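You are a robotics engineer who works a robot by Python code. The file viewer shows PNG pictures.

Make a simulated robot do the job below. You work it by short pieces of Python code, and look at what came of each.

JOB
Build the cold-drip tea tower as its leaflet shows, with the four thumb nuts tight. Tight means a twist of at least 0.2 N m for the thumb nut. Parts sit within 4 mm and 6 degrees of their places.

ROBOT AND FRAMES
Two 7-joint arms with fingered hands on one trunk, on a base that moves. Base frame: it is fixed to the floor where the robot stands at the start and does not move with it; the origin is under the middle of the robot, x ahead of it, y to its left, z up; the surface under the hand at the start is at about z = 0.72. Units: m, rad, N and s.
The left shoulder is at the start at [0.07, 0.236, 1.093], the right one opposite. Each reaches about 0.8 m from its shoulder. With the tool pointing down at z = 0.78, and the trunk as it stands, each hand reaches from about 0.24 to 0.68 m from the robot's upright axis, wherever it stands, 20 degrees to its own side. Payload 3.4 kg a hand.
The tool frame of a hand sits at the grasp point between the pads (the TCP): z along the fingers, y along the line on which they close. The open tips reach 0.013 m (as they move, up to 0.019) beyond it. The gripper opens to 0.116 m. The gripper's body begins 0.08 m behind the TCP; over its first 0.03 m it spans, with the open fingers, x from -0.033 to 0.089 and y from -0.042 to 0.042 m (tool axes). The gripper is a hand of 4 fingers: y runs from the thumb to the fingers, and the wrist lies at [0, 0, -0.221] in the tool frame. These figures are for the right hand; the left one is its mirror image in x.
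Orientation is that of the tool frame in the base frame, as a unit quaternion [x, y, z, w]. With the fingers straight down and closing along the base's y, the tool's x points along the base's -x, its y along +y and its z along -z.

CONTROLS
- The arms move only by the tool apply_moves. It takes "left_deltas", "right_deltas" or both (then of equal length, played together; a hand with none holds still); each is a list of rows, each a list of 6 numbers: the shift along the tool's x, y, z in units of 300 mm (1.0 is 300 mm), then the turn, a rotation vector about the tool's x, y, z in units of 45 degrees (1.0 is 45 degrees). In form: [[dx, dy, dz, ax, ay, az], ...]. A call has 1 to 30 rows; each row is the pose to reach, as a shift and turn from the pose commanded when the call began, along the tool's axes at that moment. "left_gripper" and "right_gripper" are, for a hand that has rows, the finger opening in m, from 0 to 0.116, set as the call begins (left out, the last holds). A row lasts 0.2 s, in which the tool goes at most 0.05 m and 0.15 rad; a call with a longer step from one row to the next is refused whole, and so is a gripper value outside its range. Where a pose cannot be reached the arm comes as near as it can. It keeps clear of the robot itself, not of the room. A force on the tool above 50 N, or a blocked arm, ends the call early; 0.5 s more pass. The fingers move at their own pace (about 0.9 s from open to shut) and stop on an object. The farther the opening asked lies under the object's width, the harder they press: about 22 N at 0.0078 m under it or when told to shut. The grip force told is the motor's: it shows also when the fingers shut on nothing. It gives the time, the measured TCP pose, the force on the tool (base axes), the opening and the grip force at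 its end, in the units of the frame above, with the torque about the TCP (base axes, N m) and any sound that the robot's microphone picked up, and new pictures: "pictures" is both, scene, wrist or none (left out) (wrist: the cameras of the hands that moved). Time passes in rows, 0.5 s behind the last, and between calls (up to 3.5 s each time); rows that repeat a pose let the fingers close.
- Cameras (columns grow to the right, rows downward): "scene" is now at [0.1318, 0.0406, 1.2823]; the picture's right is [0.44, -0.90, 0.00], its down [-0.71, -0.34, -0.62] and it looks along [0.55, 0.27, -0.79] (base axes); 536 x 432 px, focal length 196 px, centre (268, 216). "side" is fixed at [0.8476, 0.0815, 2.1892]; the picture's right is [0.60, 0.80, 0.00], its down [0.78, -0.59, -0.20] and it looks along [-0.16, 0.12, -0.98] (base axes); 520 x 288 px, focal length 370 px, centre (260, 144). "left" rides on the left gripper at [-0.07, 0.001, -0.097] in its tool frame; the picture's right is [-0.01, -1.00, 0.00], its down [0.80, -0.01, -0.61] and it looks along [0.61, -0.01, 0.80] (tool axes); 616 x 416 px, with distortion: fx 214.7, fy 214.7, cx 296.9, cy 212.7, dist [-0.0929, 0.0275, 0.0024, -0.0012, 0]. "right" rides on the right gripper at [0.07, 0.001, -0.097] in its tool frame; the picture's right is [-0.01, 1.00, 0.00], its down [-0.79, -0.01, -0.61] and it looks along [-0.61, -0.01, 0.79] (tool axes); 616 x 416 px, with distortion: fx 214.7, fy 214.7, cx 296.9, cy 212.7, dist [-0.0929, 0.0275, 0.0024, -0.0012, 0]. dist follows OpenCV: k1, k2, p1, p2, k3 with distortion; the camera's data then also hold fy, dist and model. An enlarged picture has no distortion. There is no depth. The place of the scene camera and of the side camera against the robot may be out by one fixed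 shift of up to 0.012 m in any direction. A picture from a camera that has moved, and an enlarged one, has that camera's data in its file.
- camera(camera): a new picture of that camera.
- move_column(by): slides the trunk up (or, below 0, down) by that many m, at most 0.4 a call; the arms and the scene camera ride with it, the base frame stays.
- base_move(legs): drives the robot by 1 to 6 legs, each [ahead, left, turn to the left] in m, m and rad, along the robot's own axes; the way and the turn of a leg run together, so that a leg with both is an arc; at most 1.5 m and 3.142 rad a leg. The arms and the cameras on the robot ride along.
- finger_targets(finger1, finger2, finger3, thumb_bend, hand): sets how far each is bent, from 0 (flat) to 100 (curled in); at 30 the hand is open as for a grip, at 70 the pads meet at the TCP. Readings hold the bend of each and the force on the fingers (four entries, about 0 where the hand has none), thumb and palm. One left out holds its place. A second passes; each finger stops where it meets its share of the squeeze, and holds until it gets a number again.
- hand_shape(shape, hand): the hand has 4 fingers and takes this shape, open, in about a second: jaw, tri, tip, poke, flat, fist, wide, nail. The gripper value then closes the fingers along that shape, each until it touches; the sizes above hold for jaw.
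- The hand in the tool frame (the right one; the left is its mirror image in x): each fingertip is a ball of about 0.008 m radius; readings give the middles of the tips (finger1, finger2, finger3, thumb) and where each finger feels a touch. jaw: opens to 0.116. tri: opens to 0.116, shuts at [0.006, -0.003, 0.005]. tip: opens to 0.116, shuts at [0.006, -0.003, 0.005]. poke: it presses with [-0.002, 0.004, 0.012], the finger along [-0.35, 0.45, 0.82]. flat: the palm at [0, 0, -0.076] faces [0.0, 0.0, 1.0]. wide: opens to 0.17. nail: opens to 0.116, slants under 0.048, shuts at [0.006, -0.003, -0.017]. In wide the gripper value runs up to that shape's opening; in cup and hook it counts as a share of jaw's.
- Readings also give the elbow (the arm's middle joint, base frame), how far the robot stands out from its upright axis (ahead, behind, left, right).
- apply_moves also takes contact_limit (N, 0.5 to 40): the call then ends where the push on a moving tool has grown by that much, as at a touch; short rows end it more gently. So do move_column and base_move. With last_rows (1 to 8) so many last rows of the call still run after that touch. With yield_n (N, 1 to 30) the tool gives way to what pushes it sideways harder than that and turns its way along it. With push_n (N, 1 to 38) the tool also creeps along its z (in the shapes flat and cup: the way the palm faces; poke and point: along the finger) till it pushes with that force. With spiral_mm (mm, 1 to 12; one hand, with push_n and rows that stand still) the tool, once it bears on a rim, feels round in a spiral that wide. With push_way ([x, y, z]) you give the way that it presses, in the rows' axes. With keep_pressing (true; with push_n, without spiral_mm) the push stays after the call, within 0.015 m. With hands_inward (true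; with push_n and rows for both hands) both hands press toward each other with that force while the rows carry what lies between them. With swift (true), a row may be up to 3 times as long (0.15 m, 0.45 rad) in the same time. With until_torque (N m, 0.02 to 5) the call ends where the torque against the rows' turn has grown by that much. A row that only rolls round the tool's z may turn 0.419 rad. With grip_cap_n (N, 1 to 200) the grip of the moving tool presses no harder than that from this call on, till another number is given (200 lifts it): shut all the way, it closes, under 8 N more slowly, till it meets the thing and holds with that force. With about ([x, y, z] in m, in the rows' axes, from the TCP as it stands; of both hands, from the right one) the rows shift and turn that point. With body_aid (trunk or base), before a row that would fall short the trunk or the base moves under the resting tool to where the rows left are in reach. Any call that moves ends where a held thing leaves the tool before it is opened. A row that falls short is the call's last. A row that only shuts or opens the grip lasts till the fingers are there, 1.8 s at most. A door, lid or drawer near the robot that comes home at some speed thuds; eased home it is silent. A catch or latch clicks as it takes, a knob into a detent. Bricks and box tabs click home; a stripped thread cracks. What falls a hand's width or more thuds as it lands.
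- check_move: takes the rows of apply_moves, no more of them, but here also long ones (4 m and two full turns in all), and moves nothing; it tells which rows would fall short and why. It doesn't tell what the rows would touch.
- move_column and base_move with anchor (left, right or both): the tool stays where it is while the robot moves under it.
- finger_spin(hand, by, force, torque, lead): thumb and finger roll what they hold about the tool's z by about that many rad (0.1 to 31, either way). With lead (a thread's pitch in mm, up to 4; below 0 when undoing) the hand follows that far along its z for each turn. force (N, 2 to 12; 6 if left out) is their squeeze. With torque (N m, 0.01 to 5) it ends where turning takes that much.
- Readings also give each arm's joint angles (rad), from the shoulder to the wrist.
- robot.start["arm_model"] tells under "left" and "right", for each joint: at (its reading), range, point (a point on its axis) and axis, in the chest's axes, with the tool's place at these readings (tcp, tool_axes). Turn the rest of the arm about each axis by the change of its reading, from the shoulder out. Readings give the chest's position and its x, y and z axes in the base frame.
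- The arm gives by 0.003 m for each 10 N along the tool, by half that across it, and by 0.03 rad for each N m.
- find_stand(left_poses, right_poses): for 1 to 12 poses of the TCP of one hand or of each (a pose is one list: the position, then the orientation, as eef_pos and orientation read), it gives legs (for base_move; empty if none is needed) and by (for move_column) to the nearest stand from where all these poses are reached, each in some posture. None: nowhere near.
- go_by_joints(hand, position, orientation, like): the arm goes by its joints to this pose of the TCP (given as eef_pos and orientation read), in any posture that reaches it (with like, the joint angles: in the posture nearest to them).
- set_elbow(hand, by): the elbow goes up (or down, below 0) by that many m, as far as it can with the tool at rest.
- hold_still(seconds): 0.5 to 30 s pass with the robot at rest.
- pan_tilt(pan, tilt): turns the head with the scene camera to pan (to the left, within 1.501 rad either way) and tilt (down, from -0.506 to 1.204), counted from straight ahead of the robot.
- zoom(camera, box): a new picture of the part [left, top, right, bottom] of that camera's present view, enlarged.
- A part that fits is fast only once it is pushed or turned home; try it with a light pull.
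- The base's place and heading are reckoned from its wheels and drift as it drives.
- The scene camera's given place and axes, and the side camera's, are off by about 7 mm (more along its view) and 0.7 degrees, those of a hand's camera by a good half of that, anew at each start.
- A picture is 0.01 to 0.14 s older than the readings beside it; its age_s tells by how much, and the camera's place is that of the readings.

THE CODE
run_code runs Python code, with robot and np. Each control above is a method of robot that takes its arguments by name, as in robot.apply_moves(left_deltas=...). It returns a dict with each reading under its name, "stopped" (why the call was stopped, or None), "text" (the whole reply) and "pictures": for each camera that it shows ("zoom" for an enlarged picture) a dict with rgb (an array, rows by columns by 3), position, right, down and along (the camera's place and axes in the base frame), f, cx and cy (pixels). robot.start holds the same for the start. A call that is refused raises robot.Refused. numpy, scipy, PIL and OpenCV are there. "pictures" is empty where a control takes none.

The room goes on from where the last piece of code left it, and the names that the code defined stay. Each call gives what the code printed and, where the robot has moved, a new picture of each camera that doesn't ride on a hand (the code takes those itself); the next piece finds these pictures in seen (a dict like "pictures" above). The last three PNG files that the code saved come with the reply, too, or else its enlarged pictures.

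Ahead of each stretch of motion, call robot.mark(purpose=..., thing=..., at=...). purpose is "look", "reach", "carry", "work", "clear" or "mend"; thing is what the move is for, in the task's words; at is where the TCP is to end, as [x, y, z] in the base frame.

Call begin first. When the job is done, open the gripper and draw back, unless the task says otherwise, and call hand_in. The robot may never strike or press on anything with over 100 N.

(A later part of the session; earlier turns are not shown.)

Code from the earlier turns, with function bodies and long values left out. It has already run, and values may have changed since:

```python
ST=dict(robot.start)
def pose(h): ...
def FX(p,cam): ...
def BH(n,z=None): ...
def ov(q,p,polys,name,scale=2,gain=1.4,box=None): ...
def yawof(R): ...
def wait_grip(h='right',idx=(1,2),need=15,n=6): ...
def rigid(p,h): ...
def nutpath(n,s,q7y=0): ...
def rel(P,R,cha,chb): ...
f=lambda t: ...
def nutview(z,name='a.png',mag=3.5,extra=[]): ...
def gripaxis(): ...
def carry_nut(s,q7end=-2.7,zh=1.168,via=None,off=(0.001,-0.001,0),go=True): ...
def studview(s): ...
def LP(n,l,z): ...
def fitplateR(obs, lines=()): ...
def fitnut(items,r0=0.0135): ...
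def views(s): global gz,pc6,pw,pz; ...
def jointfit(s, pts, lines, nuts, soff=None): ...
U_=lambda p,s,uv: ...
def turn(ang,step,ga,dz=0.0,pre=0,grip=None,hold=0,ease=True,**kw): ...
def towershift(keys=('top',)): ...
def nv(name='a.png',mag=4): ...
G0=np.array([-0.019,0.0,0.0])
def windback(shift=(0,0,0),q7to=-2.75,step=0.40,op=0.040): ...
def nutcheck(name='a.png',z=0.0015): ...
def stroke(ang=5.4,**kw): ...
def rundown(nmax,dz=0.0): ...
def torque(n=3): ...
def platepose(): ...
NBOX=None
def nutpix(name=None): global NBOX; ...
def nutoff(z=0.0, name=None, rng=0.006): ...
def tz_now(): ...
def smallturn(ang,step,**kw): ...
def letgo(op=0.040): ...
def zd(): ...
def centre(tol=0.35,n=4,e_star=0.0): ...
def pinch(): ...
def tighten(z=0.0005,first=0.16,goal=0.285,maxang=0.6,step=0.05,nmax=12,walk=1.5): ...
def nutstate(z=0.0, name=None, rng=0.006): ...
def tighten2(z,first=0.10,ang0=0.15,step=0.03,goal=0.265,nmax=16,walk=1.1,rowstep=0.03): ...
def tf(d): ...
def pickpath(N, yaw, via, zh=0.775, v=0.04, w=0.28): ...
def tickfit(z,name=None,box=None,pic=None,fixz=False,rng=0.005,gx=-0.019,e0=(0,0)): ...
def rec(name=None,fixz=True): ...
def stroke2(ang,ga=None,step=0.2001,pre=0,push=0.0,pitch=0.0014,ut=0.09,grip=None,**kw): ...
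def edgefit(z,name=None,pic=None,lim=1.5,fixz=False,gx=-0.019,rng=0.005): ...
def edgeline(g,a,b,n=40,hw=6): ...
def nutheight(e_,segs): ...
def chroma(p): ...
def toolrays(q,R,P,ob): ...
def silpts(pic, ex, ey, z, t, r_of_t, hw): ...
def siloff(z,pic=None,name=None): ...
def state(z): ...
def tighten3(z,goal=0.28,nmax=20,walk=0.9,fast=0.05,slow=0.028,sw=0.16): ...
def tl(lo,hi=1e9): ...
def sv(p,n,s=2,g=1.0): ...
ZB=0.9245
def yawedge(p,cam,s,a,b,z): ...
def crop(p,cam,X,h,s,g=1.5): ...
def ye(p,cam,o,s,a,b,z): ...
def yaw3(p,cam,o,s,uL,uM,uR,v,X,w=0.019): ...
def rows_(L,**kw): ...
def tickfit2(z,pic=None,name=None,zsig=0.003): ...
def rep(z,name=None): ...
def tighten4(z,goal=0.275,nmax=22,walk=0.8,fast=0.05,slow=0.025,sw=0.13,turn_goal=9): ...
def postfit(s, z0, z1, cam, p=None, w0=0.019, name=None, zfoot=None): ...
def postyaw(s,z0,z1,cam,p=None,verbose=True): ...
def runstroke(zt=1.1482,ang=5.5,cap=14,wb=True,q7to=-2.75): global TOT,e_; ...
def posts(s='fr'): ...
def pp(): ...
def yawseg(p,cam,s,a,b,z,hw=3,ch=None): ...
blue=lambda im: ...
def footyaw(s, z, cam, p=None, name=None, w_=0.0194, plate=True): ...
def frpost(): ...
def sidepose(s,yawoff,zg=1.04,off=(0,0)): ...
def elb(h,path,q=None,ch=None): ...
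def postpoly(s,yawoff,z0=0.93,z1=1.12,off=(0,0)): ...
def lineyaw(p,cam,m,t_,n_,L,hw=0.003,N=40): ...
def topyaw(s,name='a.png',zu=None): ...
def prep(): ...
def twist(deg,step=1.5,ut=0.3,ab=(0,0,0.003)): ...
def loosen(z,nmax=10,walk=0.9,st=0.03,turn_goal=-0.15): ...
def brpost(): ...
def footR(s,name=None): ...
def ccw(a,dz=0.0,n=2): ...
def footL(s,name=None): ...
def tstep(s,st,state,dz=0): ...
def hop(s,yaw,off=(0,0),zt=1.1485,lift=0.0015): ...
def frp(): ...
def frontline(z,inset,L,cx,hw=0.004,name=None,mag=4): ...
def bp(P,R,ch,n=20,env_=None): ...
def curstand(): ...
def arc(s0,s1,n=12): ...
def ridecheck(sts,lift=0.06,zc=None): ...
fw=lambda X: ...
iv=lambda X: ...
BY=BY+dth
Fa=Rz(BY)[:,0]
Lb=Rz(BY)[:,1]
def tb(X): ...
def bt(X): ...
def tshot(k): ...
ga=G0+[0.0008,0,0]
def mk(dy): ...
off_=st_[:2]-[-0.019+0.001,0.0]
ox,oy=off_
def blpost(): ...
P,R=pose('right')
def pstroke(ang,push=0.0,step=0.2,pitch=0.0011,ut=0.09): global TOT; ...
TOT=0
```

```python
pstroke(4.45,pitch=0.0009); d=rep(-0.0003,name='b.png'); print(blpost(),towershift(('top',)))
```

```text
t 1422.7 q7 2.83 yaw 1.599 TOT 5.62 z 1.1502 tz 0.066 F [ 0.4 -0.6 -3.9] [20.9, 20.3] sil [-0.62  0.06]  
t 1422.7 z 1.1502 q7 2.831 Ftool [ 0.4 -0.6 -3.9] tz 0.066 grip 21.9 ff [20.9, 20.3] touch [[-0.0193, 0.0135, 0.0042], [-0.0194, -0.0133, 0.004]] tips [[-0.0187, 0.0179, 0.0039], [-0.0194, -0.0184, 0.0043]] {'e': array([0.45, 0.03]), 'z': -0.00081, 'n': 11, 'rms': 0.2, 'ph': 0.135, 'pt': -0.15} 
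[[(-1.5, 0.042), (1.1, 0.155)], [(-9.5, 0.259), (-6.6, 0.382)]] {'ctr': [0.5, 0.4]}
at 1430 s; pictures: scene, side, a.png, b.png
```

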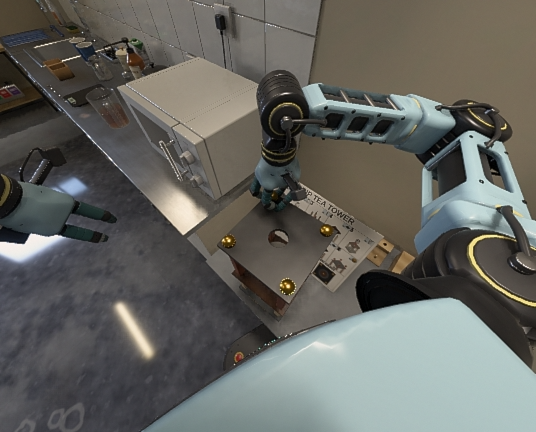

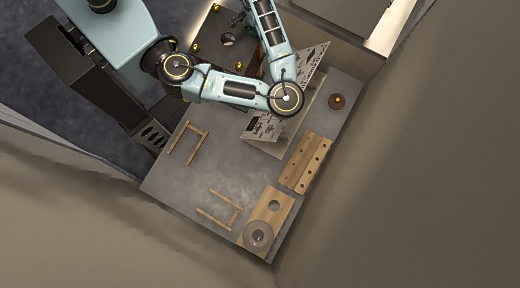

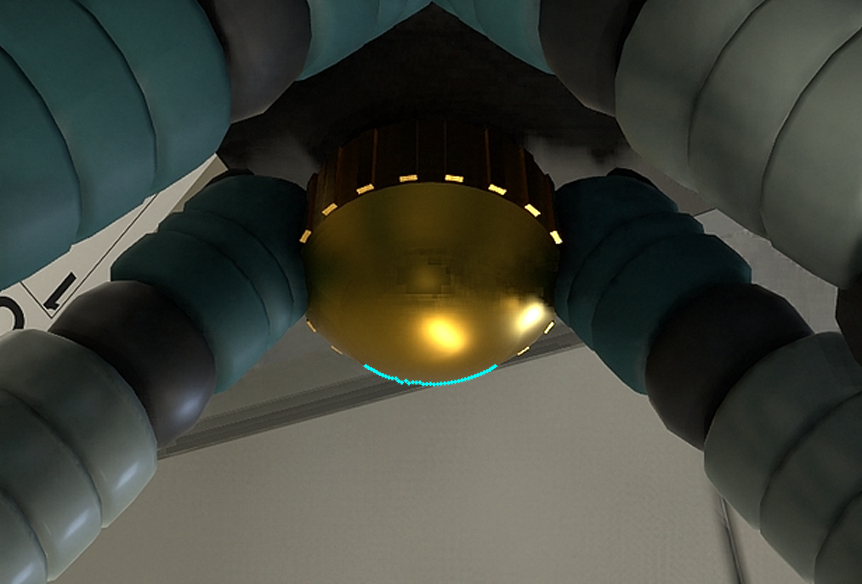

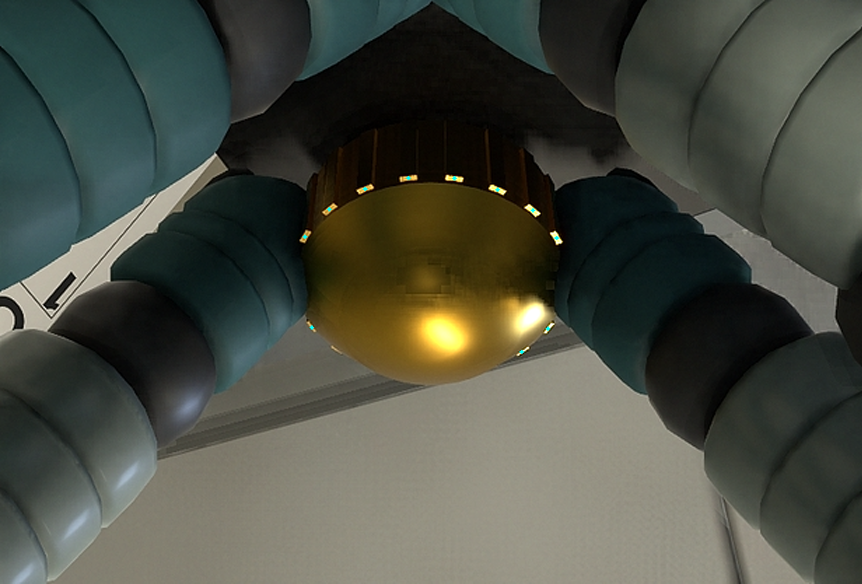

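```python
def wback(ang,lift,shift=(0,0),step=0.40):
    n=int(np.ceil(ang/step)); sp=np.r_[0.3,0.7,np.ones(n-2),0.7,0.3]; t=np.cumsum(sp)/sp.sum()
    y0=yawof(pose('right')[1])
    rows_([(0,0,-lift*0.4,0)]+[(shift[0],shift[1],-lift,-ang*k) for k in t],right_gripper=0.040,swift=True); P,R=pose('right')
    print('t %.1f q7 %.3f yaw %.3f (turned %.3f) z %.4f'%(ST['clock'],ST['right_joint angles'][6],yawof(R),(yawof(R)-y0)%(2*np.pi),P[2]),'axis',((P+R@ga-BH('bl'))[:2]*1000).round(1),'F',ST['right_wrist_force'],ST['stopped'] or '')
P,R=pose('right'); print('axis',((P+R@(G0+[0.00045,0,0])-BH('bl'))[:2]*1000).round(1))
wback(5.68,0.0048); print(siloff(0.0026,name='a.png'),tf(edgefit(0.0026,lim=1.6,name='b.png')),tf(tickfit2(0.0026)),blpost())
```

```text
axis [ 0.2 -0.3]
t 1435.7 q7 -2.827 yaw 0.997 (turned 5.681) z 1.1523 axis [0.1 0. ] F [0.2, -0.7, -0.4] 
(array([-0.3 ,  0.24]), 0.17) {'e': array([-0.08,  0.2 ]), 'z': 0.00179, 'n': 111, 'mad': 0.6, 'Z': 1.1506} {'e': array([-0.31,  0.26]), 'z': 0.0026, 'n': 8, 'rms': 2, 'ph': 0.108, 'pt': 0.162} [[(-0.7, 0.057), (-1.5, 0.072)], [(-0.4, 0.341), (-0.8, 0.181)]]
at 1436 s; pictures: scene, side, a.png, b.png
```

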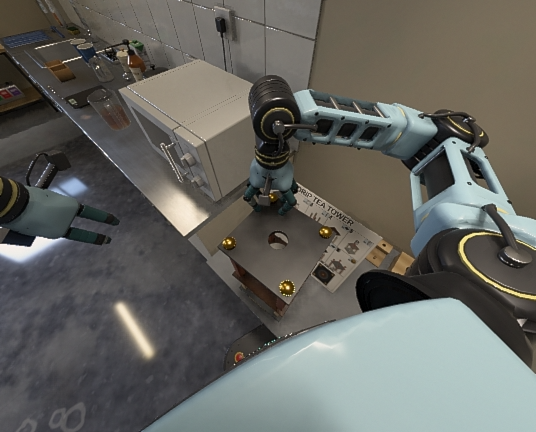

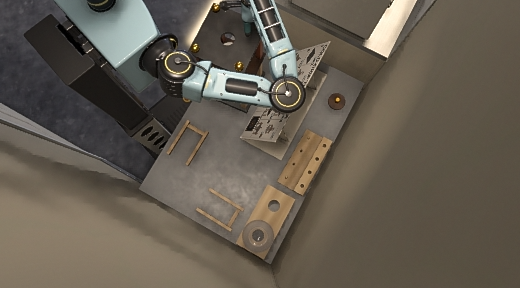

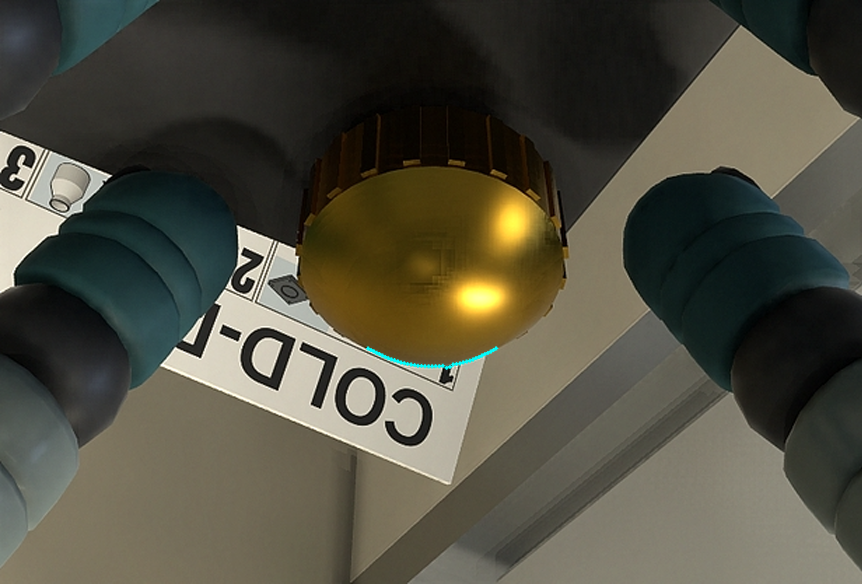

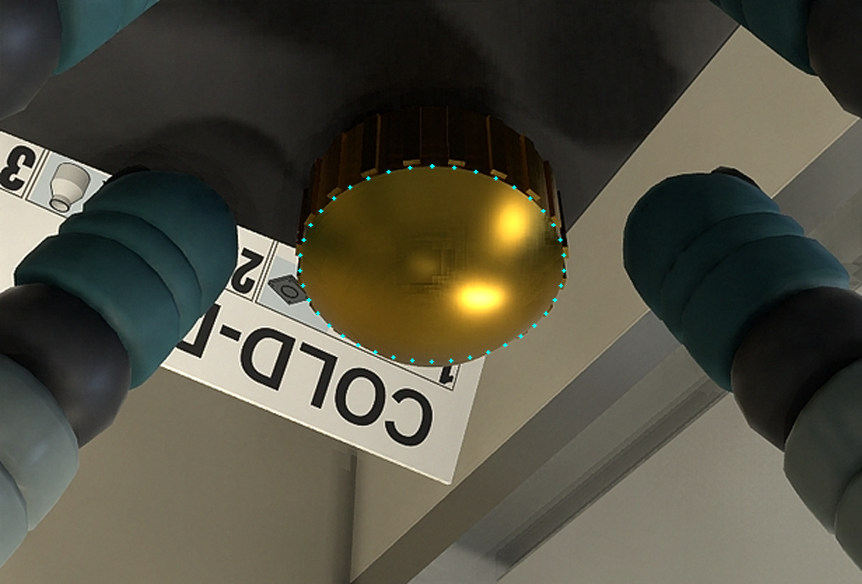

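```python
def gap_measure(name=None):
    # nut top edge against the plate's back and left edges, in one hand picture
    P,R=pose('right'); p=rigid(robot.zoom(camera='right',box=NBOX)['pictures']['zoom'],'right'); e=edgefit(0.002,pic=(P,R,p),lim=1.6,fixz=True); N=P+R@np.array([-0.019+e['e'][0]*1e-3,e['e'][1]*1e-3,0.002])
    C=np.asarray(FX(p,'right')['position']); k=(1.132-C[2])/(N[2]-C[2]); Nproj=C+(N-C)*k
    a=lineyaw(p,'right',LP('bl',(0.0195,-0.02),1.132),Lb,Fa,0.008,hw=0.004,N=16); b=lineyaw(p,'right',LP('bl',(-0.008,0.0195),1.132),Fa,Lb,0.008,hw=0.004,N=16)
    if name: ov(FX(p,'right'),p,a[3]+b[3],name,1.4,1.6)
    v=Rz(-BY)@(Nproj-BH('bl',1.132))*1000-[a[1],b[1],0]; dirn=Rz(-BY)@(N-C); return (v[:2]).round(2),round(float(np.linalg.norm(v[:2])*-dirn[2]/np.linalg.norm(dirn[:2])),2),a[2],b[2]
print(gap_measure('b.png'))
def pinch_push(dx,dz,target=6.2):
    rows_([(dx,0,dz,0)],right_gripper=0.0,grip_cap_n=200); wait_grip(need=15,n=2); P,R=pose('right'); Fz=(R.T@ST['right_wrist_force'])[2]; s=siloff(0.0015)[0]; print('pinched',ST['right_finger forces'][1:3],round(Fz,1),'sil',s); return s,(target+np.clip(Fz,0,2))/1900
s_,pu=pinch_push(-0.0007,-0.0006)
if abs(s_[0]-1.0)<1.3: pstroke(5.66,push=pu); d=rep(0.0005); print(blpost(),towershift(('top',)))
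```

```text
(array([17.61,  8.09]), 20.8, 0.261, 0.005)
pinched [19.1, 19.1] 0.6 sil [1.82 0.33]
Traceback (most recent call last):
  File "code395", line 12, in <module>
    if abs(s_[0]-1.0)<1.3: pstroke(5.66,push=pu); d=rep(0.0005); print(blpost(),towershift(('top',)))
                           ~~~~~~~^^^^^^^^^^^^^^
  File "code392", line 5, in pstroke
    rows_(L,until_torque=ut,swift=True); P,R=pose('right'); TOT+=ST['right_joint angles'][6]-q7
    ~~~~~^^^^^^^^^^^^^^^^^^^^^^^^^^^^^^
  File "code261", line 2, in rows_
    def rows_(L,**kw): return upd(robot.apply_moves(right_deltas=[[float(a/0.3),float(b/0.3),float(c/0.3),0,0,float(t/(np.pi/4))] for a,b,c,t in L],about=[float(x_) for x_ in G0],**kw))
                                  ~~~~~~~~~~~~~~~~~^^^^^^^^^^^^^^^^^^^^^^^^^^^^^^^^^^^^^^^^^^^^^^^^^^^^^^^^^^^^^^^^^^^^^^^^^^^^^^^^^^^^^^^^^^^^^^^^^^^^^^^^^^^^^^^^^^^^^^^^^^^^^^^^^^^^^
Refused: the rows must be a list of 1 to 30 entries
at 1438 s; pictures: scene, side, b.png
```

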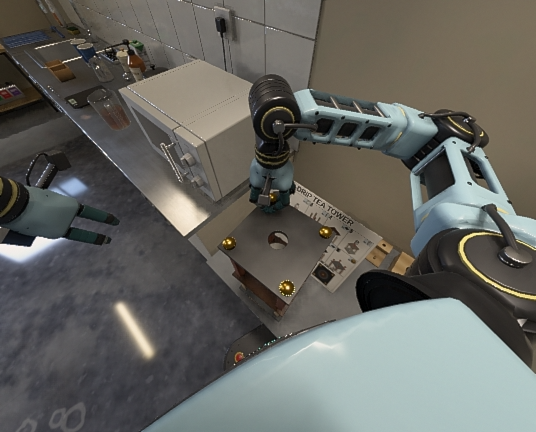

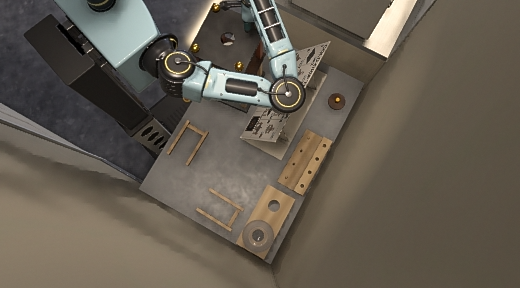

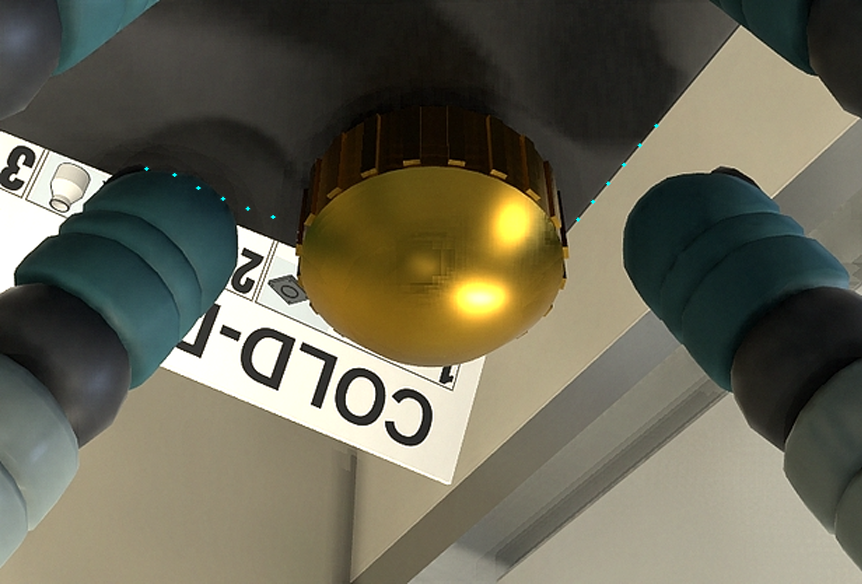

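```python
pstroke(5.66,push=pu,step=0.215); d=rep(0.0005); print(blpost(),towershift(('top',)))
```

```text
t 1443.9 q7 2.80 yaw 1.623 TOT 11.25 z 1.1501 tz 0.027 F [-0.2  0.3 -3.9] [21.4, 21.3] sil [1.44 0.34]  
t 1443.9 z 1.1501 q7 2.803 Ftool [-0.2  0.3 -3.9] tz 0.027 grip 21.9 ff [21.4, 21.3] touch [[-0.0192, 0.013, 0.0041], [-0.0186, -0.013, 0.0038]] tips [[-0.0186, 0.018, 0.0042], [-0.0192, -0.018, 0.0035]] {'e': array([0.45, 0.22]), 'z': 0.00105, 'n': 12, 'rms': 0.43, 'ph': 0.15, 'pt': -0.111} 
[[(-1.7, 0.038), (-1.4, 0.099)], [(-2.7, 0.391), (-6.8, 0.199)]] {'ctr': [0.4, 0.4]}
at 1444 s; pictures: scene, side, a.png
```

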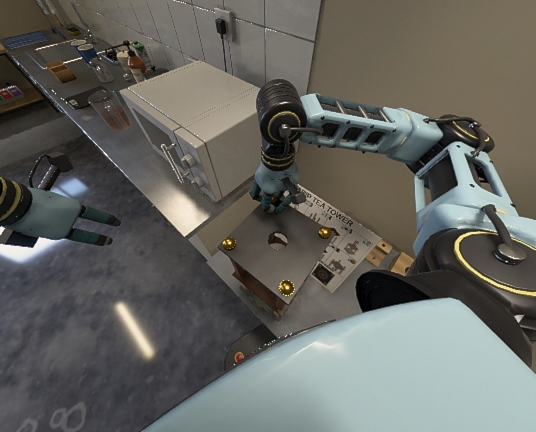

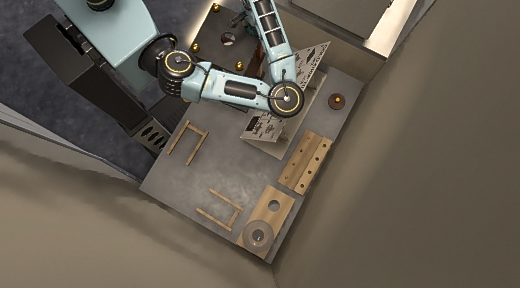

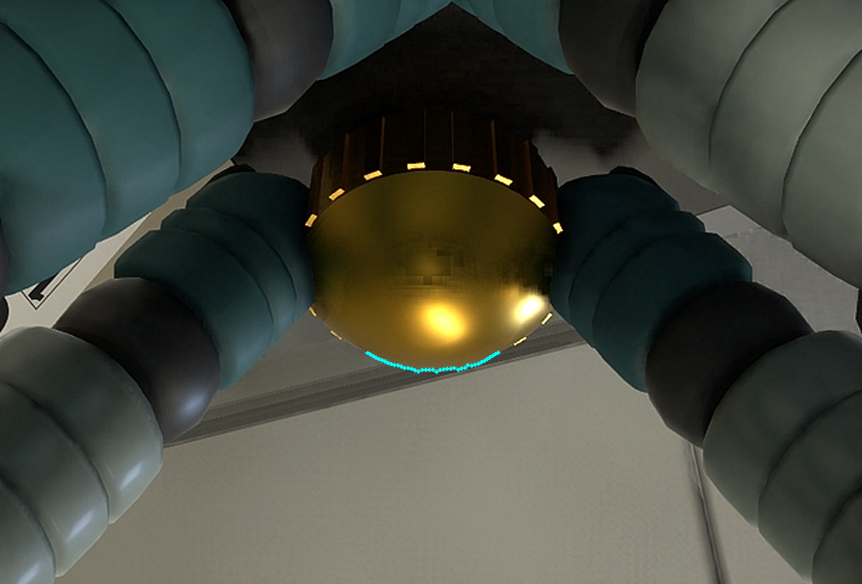

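```python
wback(5.66,0.0036); e_=edgefit(0.0024,lim=1.6); print(siloff(0.0024),tf(e_),gap_measure('b.png'),blpost()[0])
ix=siloff(0.0024)[0][0]
if abs(ix-0.9)<1.6:
    s_,pu=pinch_push(float(np.clip((ix-0.9)*0.6e-3,-0.001,0.001)),float(np.clip((e_['z']-0.0024)*0.5,-0.0006,0.0006)),target=6.5)
    if abs(s_[0]-1.2)<1.2: pstroke(5.66,push=pu,step=0.215,pitch=0.0016); d=rep(0.0007); print(blpost()[0],towershift(('top',)))
```

```text
t 1448.0 q7 -2.831 yaw 0.997 (turned 5.657) z 1.1520 axis [0.1 0.3] F [-0.1, 0.5, 0.0] 
(array([1.04, 1.18]), 0.17) {'e': array([0.59, 1.07]), 'z': 0.00212, 'n': 110, 'mad': 0.51, 'Z': 1.15} (array([15.95,  7.69]), 19.16, 0.256, 0.012) [(-1.7, 0.041), (-0.6, 0.1)]
pinched [19.3, 19.5] 0.9 sil [2.03 0.78]
t 1460.3 q7 2.80 yaw 1.623 TOT 16.88 z 1.1481 tz 0.054 F [ 0.7 -0.5 -4.6] [21.1, 21.5] sil [1.15 1.04]  
t 1460.3 z 1.1481 q7 2.800 Ftool [ 0.7 -0.5 -4.6] tz 0.054 grip 21.9 ff [21.1, 21.5] touch [[-0.0189, 0.0148, 0.0033], [-0.0176, -0.0118, 0.0039]] tips [[-0.0189, 0.0197, 0.0045], [-0.0185, -0.0169, 0.004]] {'e': array([0.09, 0.95]), 'z': 0.00106, 'n': 9, 'rms': 0.41, 'ph': 0.226, 'pt': -0.035} 
[(-1.9, 0.075), (-2.6, 0.078)] {'ctr': [0.2, 0.5]}
at 1466 s; pictures: scene, side, b.png, a.png
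```

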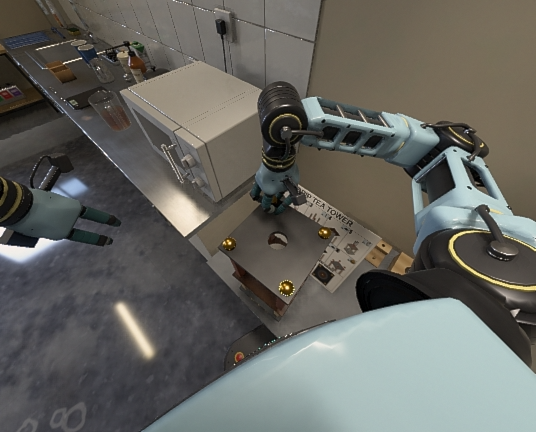

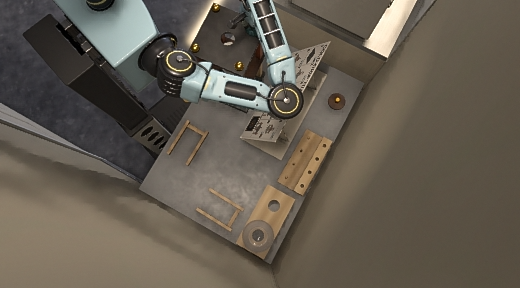

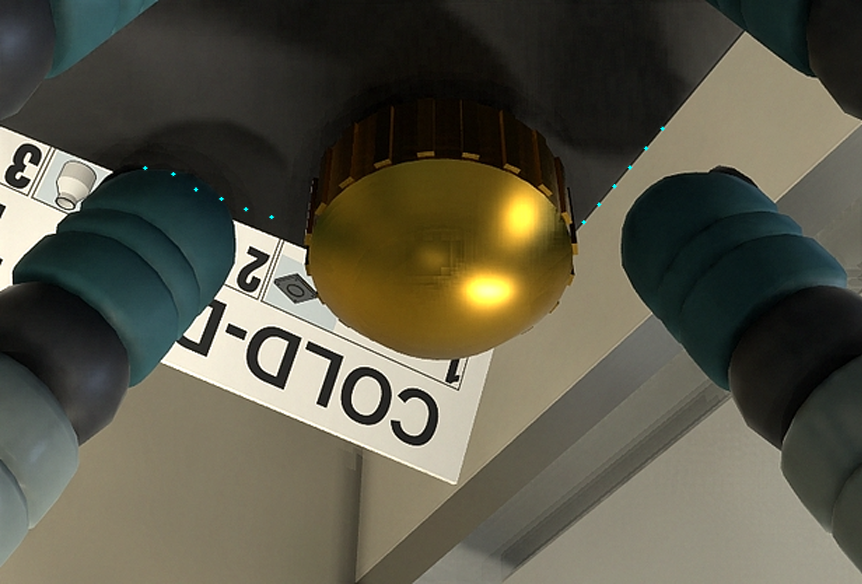

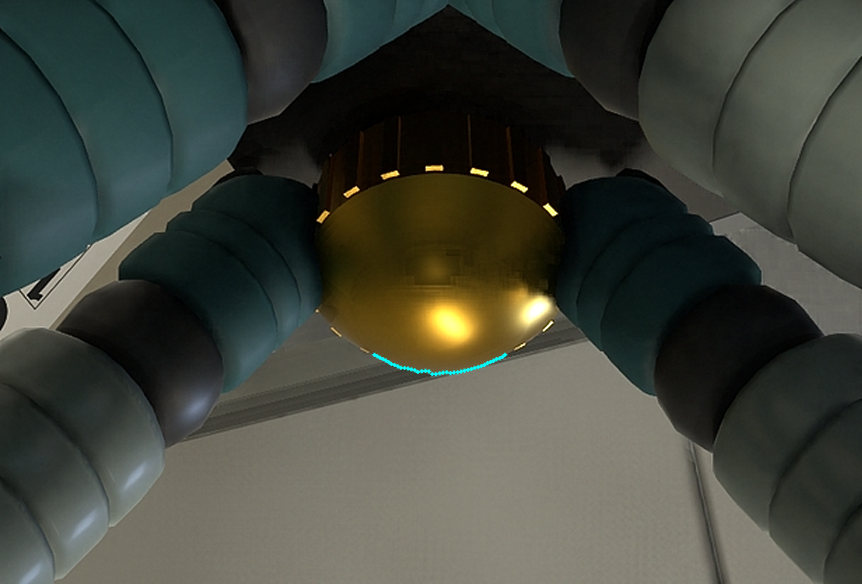

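```python
wback(5.61,0.0036,shift=(-0.0002,0.0006)); e_=edgefit(0.0024,lim=1.6); print(siloff(0.0024),tf(e_),gap_measure('b.png'),blpost()[0])
ix=siloff(0.0024)[0][0]
if abs(ix-0.9)<1.6:
    s_,pu=pinch_push(float(np.clip((ix-1.0)*0.6e-3,-0.001,0.001)),float(np.clip((e_['z']-0.0024)*0.5,-0.0006,0.0006)),target=7.2)
    if abs(s_[0]-1.3)<1.2: pstroke(5.61,push=pu,step=0.215,pitch=0.0016); d=rep(0.0007); print(blpost()[0],towershift(('top',)))
```

```text
t 1472.2 q7 -2.782 yaw 0.951 (turned 5.611) z 1.1498 axis [ 0.5 -0.5] F [-0.6, 0.3, 0.1] 
(array([-1.4 ,  0.82]), 0.16) {'e': array([0.  , 0.81]), 'z': 0.00038, 'n': 121, 'mad': 0.51, 'Z': 1.1495} (array([12.  ,  5.95]), 14.38, 0.057, 0.012) [(-2.4, 0.057), (-4.0, 0.063)]
at 1472 s; pictures: scene, side, b.png
```

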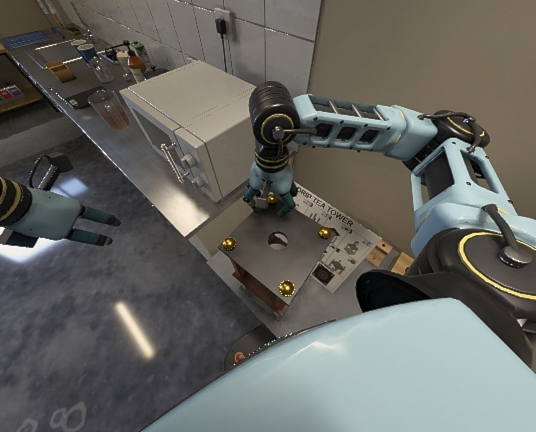

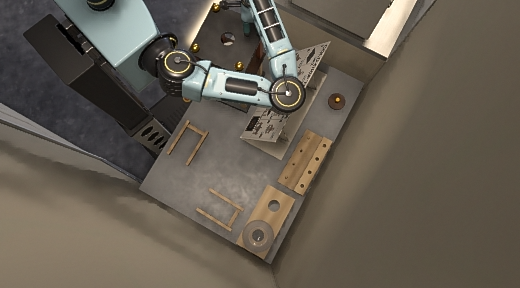

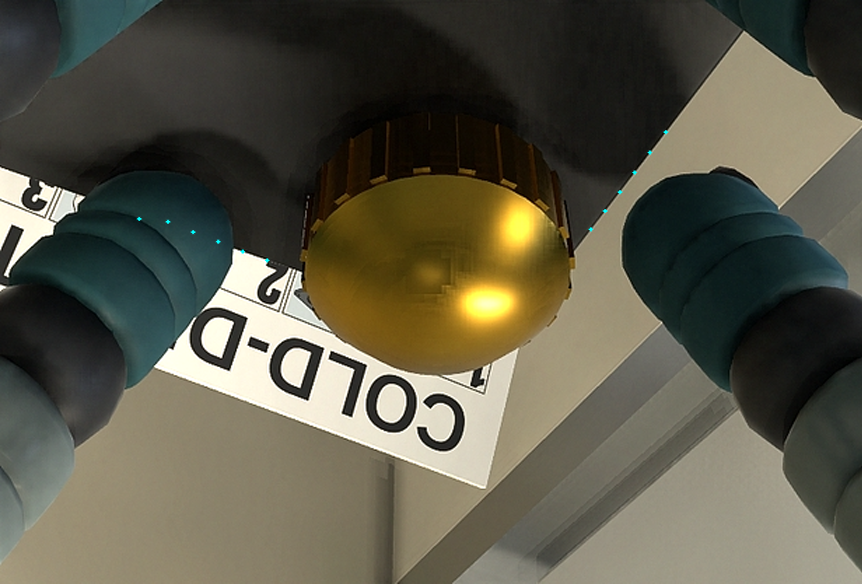

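```python
rows_([(-0.0007,0.0005,-0.002,0)]); e_=edgefit(0.0024,lim=1.6); ix=siloff(0.0024)[0][0]; print(ix,tf(e_))
if abs(ix-0.9)<1.2:
    s_,pu=pinch_push(float(np.clip((ix-1.0)*0.5e-3,-0.001,0.001)),float(np.clip((e_['z']-0.0024)*0.5,-0.0006,0.0006)),target=7.2)
    if abs(s_[0]-1.4)<1.2: pstroke(5.61,push=pu,step=0.215,pitch=0.0015); d=rep(0.0007); print(blpost()[0],towershift(('top',)))
```

```text
2.13 {'e': array([0.99, 0.04]), 'z': 0.00262, 'n': 115, 'mad': 0.58, 'Z': 1.1481}
at 1473 s; pictures: scene, side, 2760_zoom.png, 2761_zoom.png
```

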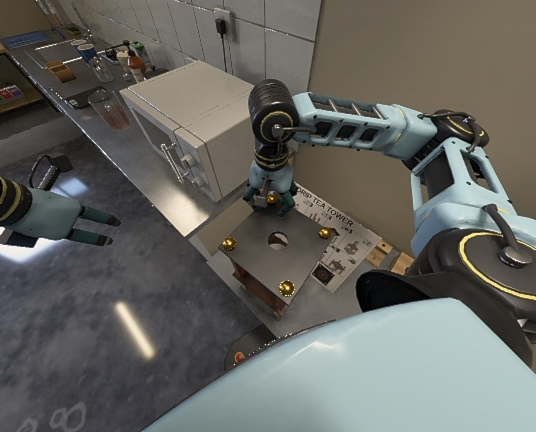

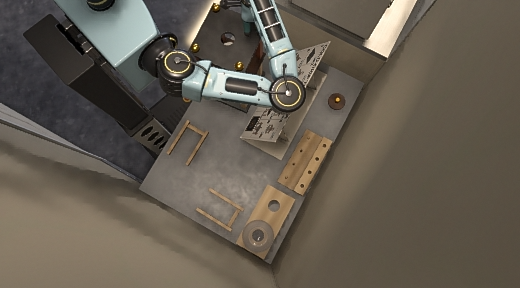

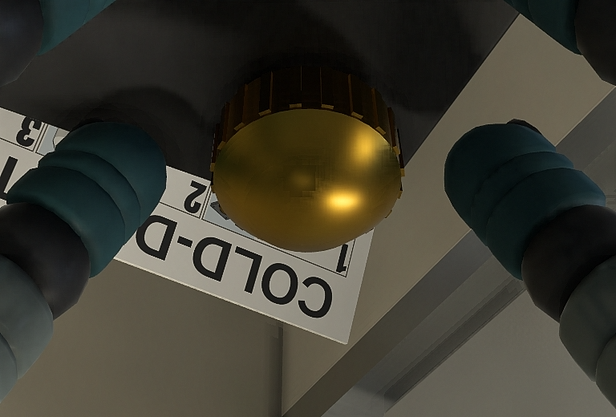

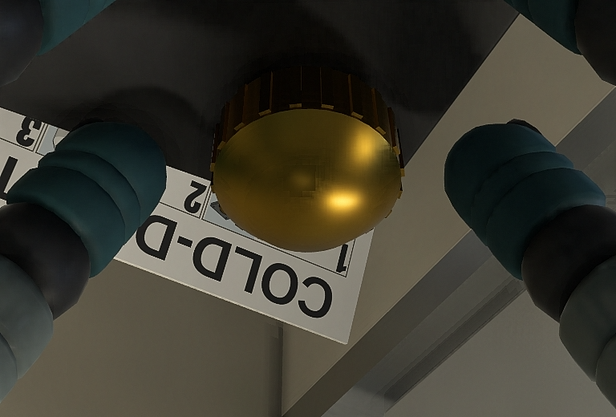

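```python
s_,pu=pinch_push(0.0001,0.0001,target=7.2)
if abs(s_[0]-2.2)<1.2: pstroke(5.61,push=pu,step=0.215,pitch=0.0015); d=rep(0.0007); print(blpost()[0],towershift(('top',)))
```

```text
pinched [18.9, 18.8] 0.3 sil [5.1  0.84]
at 1476 s; pictures: scene, side, 2765_zoom.png
```

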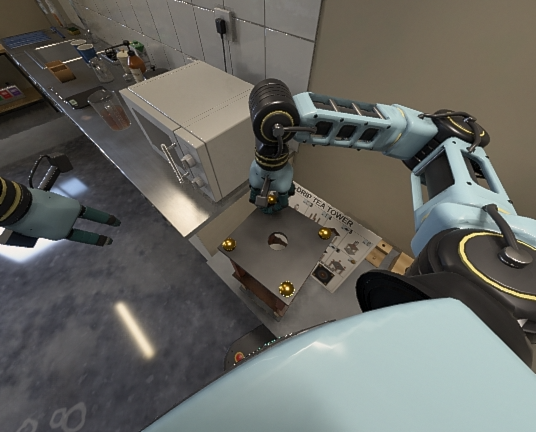

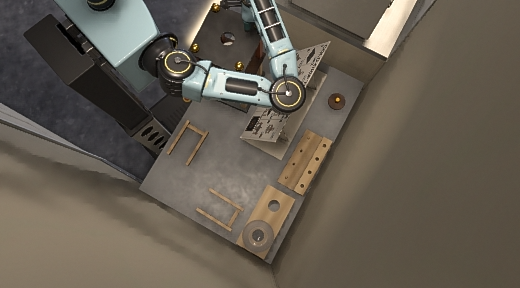

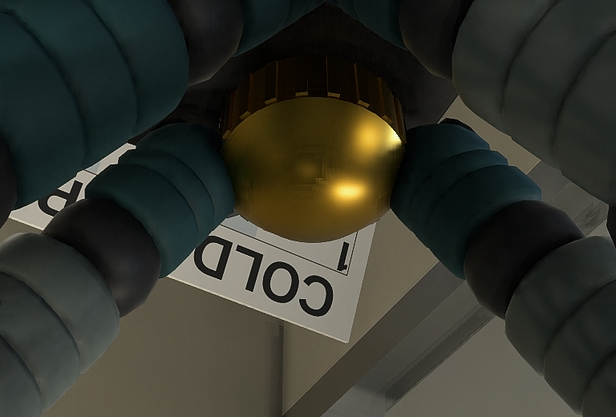

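```python
rows_([(0,0,0,0),(0,0,0,0.14),(0,0,0,0.275)],right_gripper=0.040); P,R=pose('right'); e_=edgefit(0.0024,lim=1.6,name='a.png'); print(yawof(R),ST['right_joint angles'][6],siloff(0.0024),tf(e_),gap_measure(),blpost(),towershift(('top',)))
```

```text
0.6725933059222249 -2.503 (array([ 2.11, -0.71]), 0.49) {'e': array([ 0.73, -0.72]), 'z': 0.00291, 'n': 121, 'mad': 0.49, 'Z': 1.1484} (array([14.42,  1.96]), 15.87, 0.053, 0.014) [[(-3.2, 0.084), (-3.9, 0.075)], [(-4.7, 0.191), (-4.5, 0.222)]] {'ctr': [0.2, 0.4]}
at 1477 s; pictures: scene, side, a.png
```

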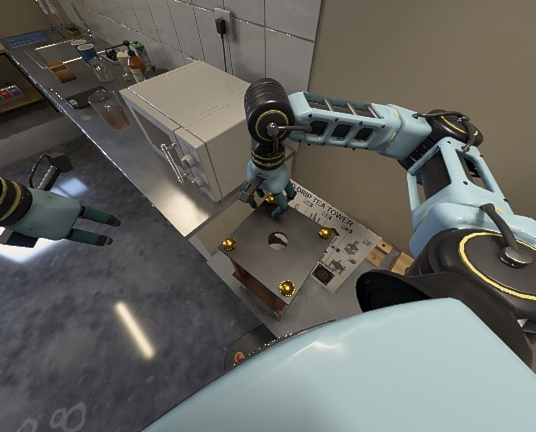

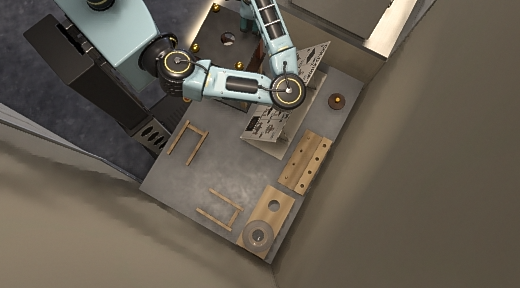

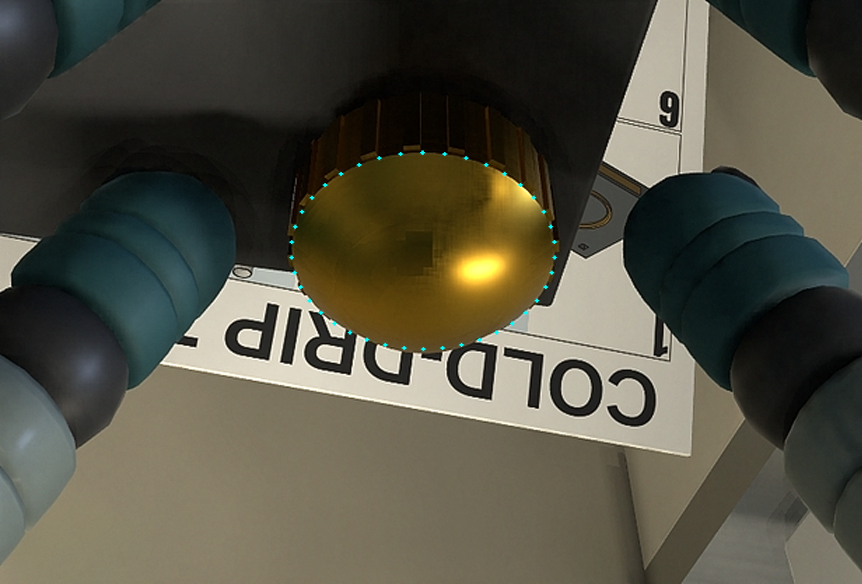

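```python
s_,pu=pinch_push(0.0003,0.0005,target=7.2)
if abs(s_[0]-1.8)<1.1: pstroke(5.33,push=pu,step=0.215,pitch=0.0015); d=rep(0.0007); print(blpost()[0],towershift(('top',)))
```

```text
pinched [19.5, 19.3] 0.3 sil [ 2.71 -0.82]
t 1485.8 q7 2.79 yaw 1.630 TOT 22.17 z 1.1484 tz 0.034 F [ 0.3  0.6 -3.3] [22.0, 21.3] sil [ 2.08 -0.59]  
t 1485.8 z 1.1484 q7 2.793 Ftool [ 0.3  0.6 -3.3] tz 0.034 grip 21.8 ff [22.0, 21.3] touch [[-0.0188, 0.0123, 0.0043], [-0.0185, -0.0141, 0.0046]] tips [[-0.0188, 0.0169, 0.0042], [-0.0197, -0.0182, 0.0037]] {'e': array([ 0.76, -0.68]), 'z': 0.00128, 'n': 10, 'rms': 0.23, 'ph': 0.176, 'pt': -0.079} 
[(-4.4, 0.064), (-3.2, 0.121)] {'ctr': [0.2, 1.1]}
at 1486 s; pictures: scene, side, a.png
```

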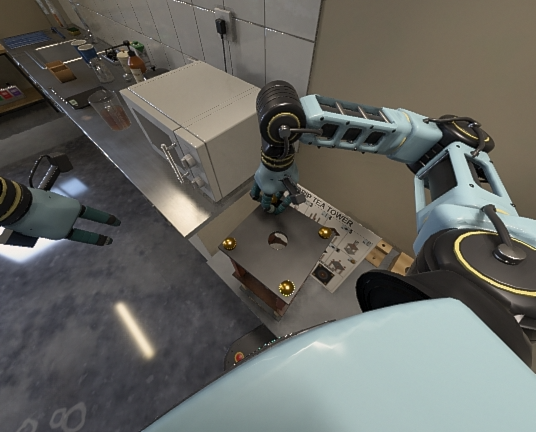

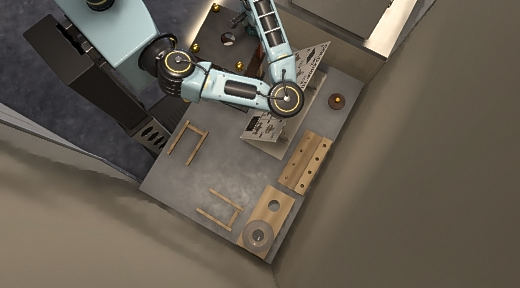

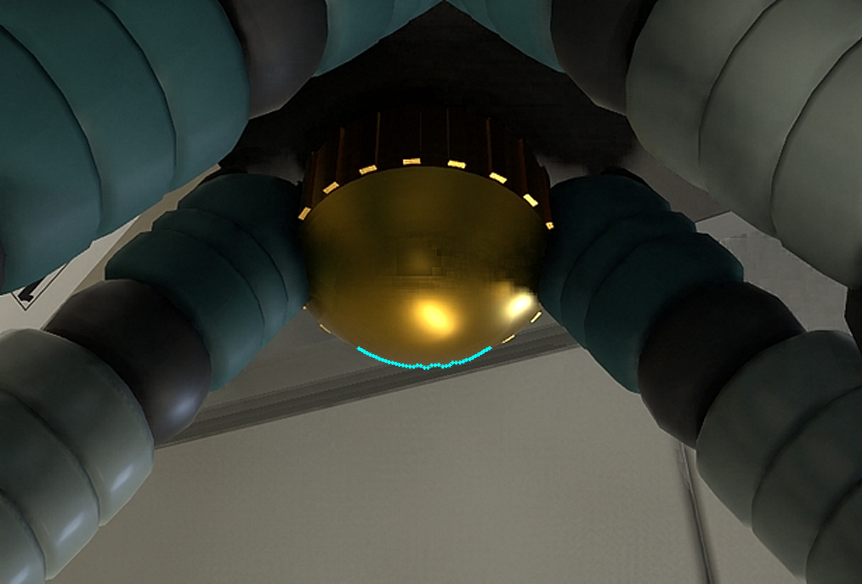

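```python
wback(4.21,0.0036); e_=edgefit(0.0026,lim=1.6,name='a.png'); print(siloff(0.0024),tf(e_),blpost(),footyaw('bl',0.748,'right',name='b.png'))
```

```text
t 1489.1 q7 -1.429 yaw -0.446 (turned 4.207) z 1.1489 axis [-1.2  2.1] F [-0.2, -0.8, 0.4] 
(array([ 0.76, -0.58]), 0.4) {'e': array([ 1.41, -0.12]), 'z': 0.0008, 'n': 102, 'mad': 0.98, 'Z': 1.1482} [[(-3.4, 0.042), (-3.5, 0.058)], [(-2.7, 0.01), (-2.7, 0.011)]] [(0.4, 0.015), (-0.1, 0.017)]
at 1489 s; pictures: scene, side, a.png, b.png
```

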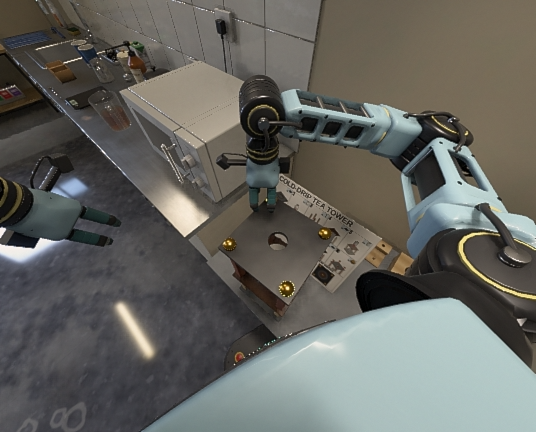

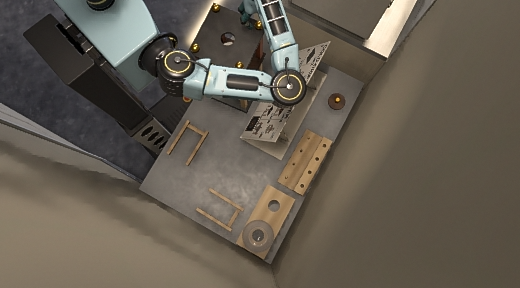

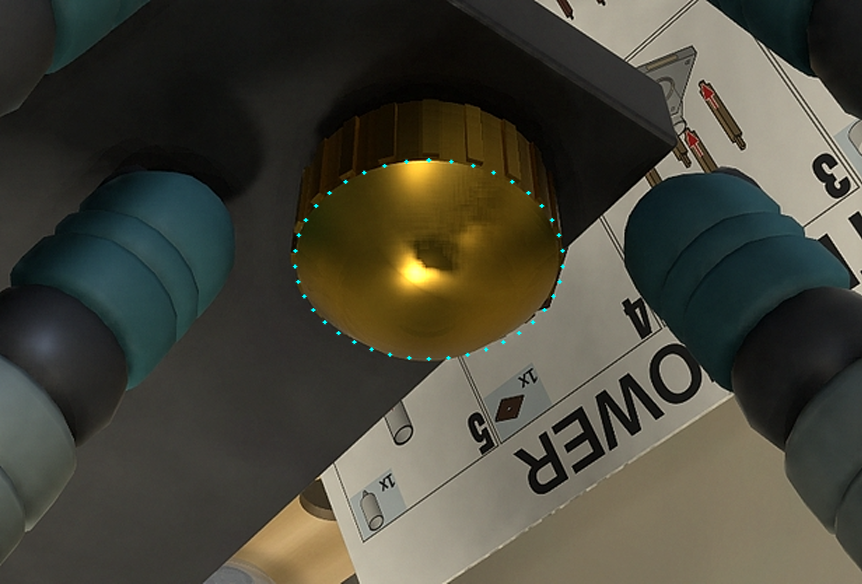

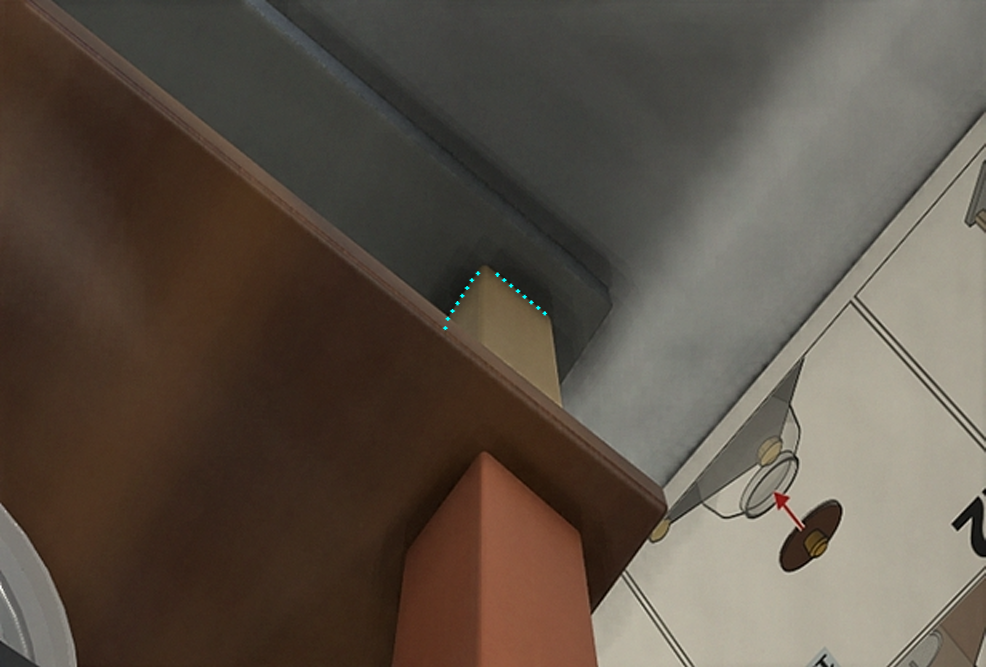

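```python
s_,pu=pinch_push(-0.0004,-0.0006,target=6.8)
if abs(s_[0]-1.9)<1.2: pstroke(2.6,push=pu,step=0.2,pitch=0.0015,ut=0.08); print(blpost(),towershift(('top',))); d=rep(0.001)
```

```text
pinched [19.2, 19.6] 1.1 sil [ 2.07 -0.67]
t 1494.8 q7 1.08 yaw -3.046 TOT 24.69 z 1.1478 tz 0.029 F [ 0.4  0.1 -7.7] [21.2, 21.3] sil [ 1.98 -0.29]  
[[(-3.4, 0.044), (-5.7, 0.113)], [(-0.7, 0.169), (-3.8, 0.012)]] {'ctr': [-0.0, 0.7]}
t 1494.8 z 1.1478 q7 1.084 Ftool [ 0.4  0.1 -7.7] tz 0.029 grip 22.2 ff [21.2, 21.3] touch [[-0.0197, 0.013, 0.0048], [-0.0183, -0.013, 0.0043]] tips [[-0.0188, 0.0178, 0.0037], [-0.0191, -0.0178, 0.0036]] {'e': array([ 0.85, -0.51]), 'z': 0.001, 'n': 6, 'rms': 2, 'ph': 0.247, 'pt': 0.028}
at 1495 s; pictures: scene, side, a.png
```

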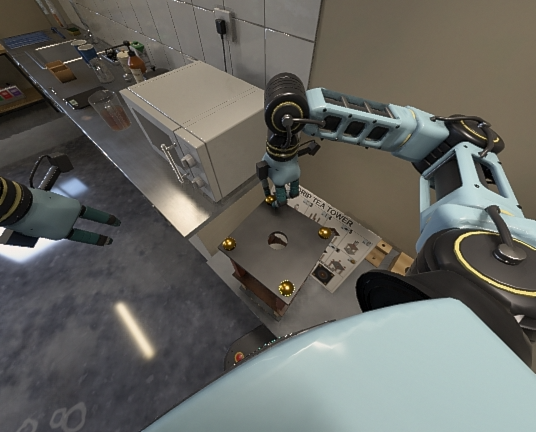

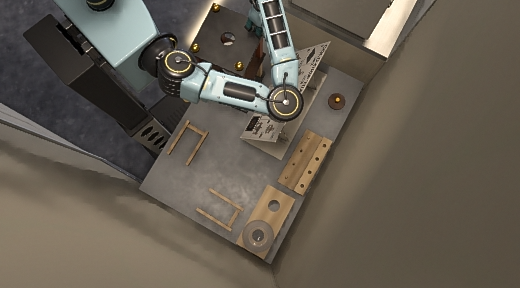

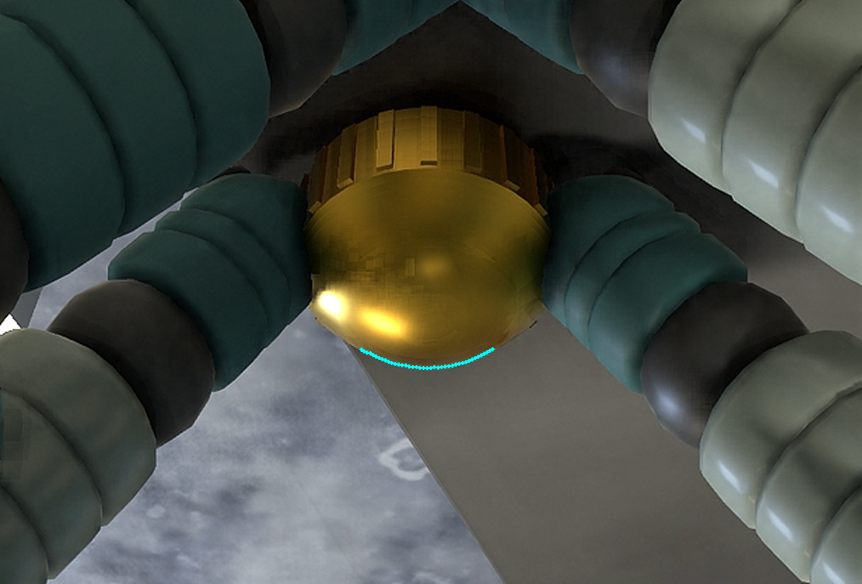

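```python
TB=[]
def bstep(a,dz=0):
    global TOT
    q7=ST['right_joint angles'][6]; rows_([(0,0,dz/2,a/2),(0,0,dz,a)]); TOT+=a; P,R=pose('right'); t=tz_now(); TB.append((TOT,t)); s=siloff(0.0003)[0]; d=tickfit2(0.001)
    print('TOT %.2f yaw %.3f q7 %.2f tz %.3f'%(TOT,yawof(R),ST['right_joint angles'][6],t),'F',(R.T@ST['right_wrist_force']).round(1),ST['right_finger forces'][1:3],'sil',s,(tf(d) if d['rms']<1.3 else ''),ST['stopped'] or '',ST.get('sound','')); return t,s
for k in range(8):
    t,s=bstep(0.2 if k<2 else 0.14)
    if t>0.105 or abs(s[0]-1.9)>0.9: break
print(blpost())
```

```text
TOT 24.89 yaw 3.040 q7 1.29 tz 0.082 F [ 0.9 -1.4 -6. ] [21.3, 21.4] sil [ 1.96 -0.37]   
TOT 25.09 yaw 2.843 q7 1.50 tz 0.111 F [ 1.2 -0.1 -3.6] [21.3, 21.2] sil [ 2.16 -0.5 ]   
[[(-3.0, 0.061), (-3.5, 0.058)], [(-2.2, 0.08), (-3.9, 0.017)]]
at 1496 s; pictures: scene, side, 2814_zoom.png, 2816_zoom.png, 2818_zoom.png
```

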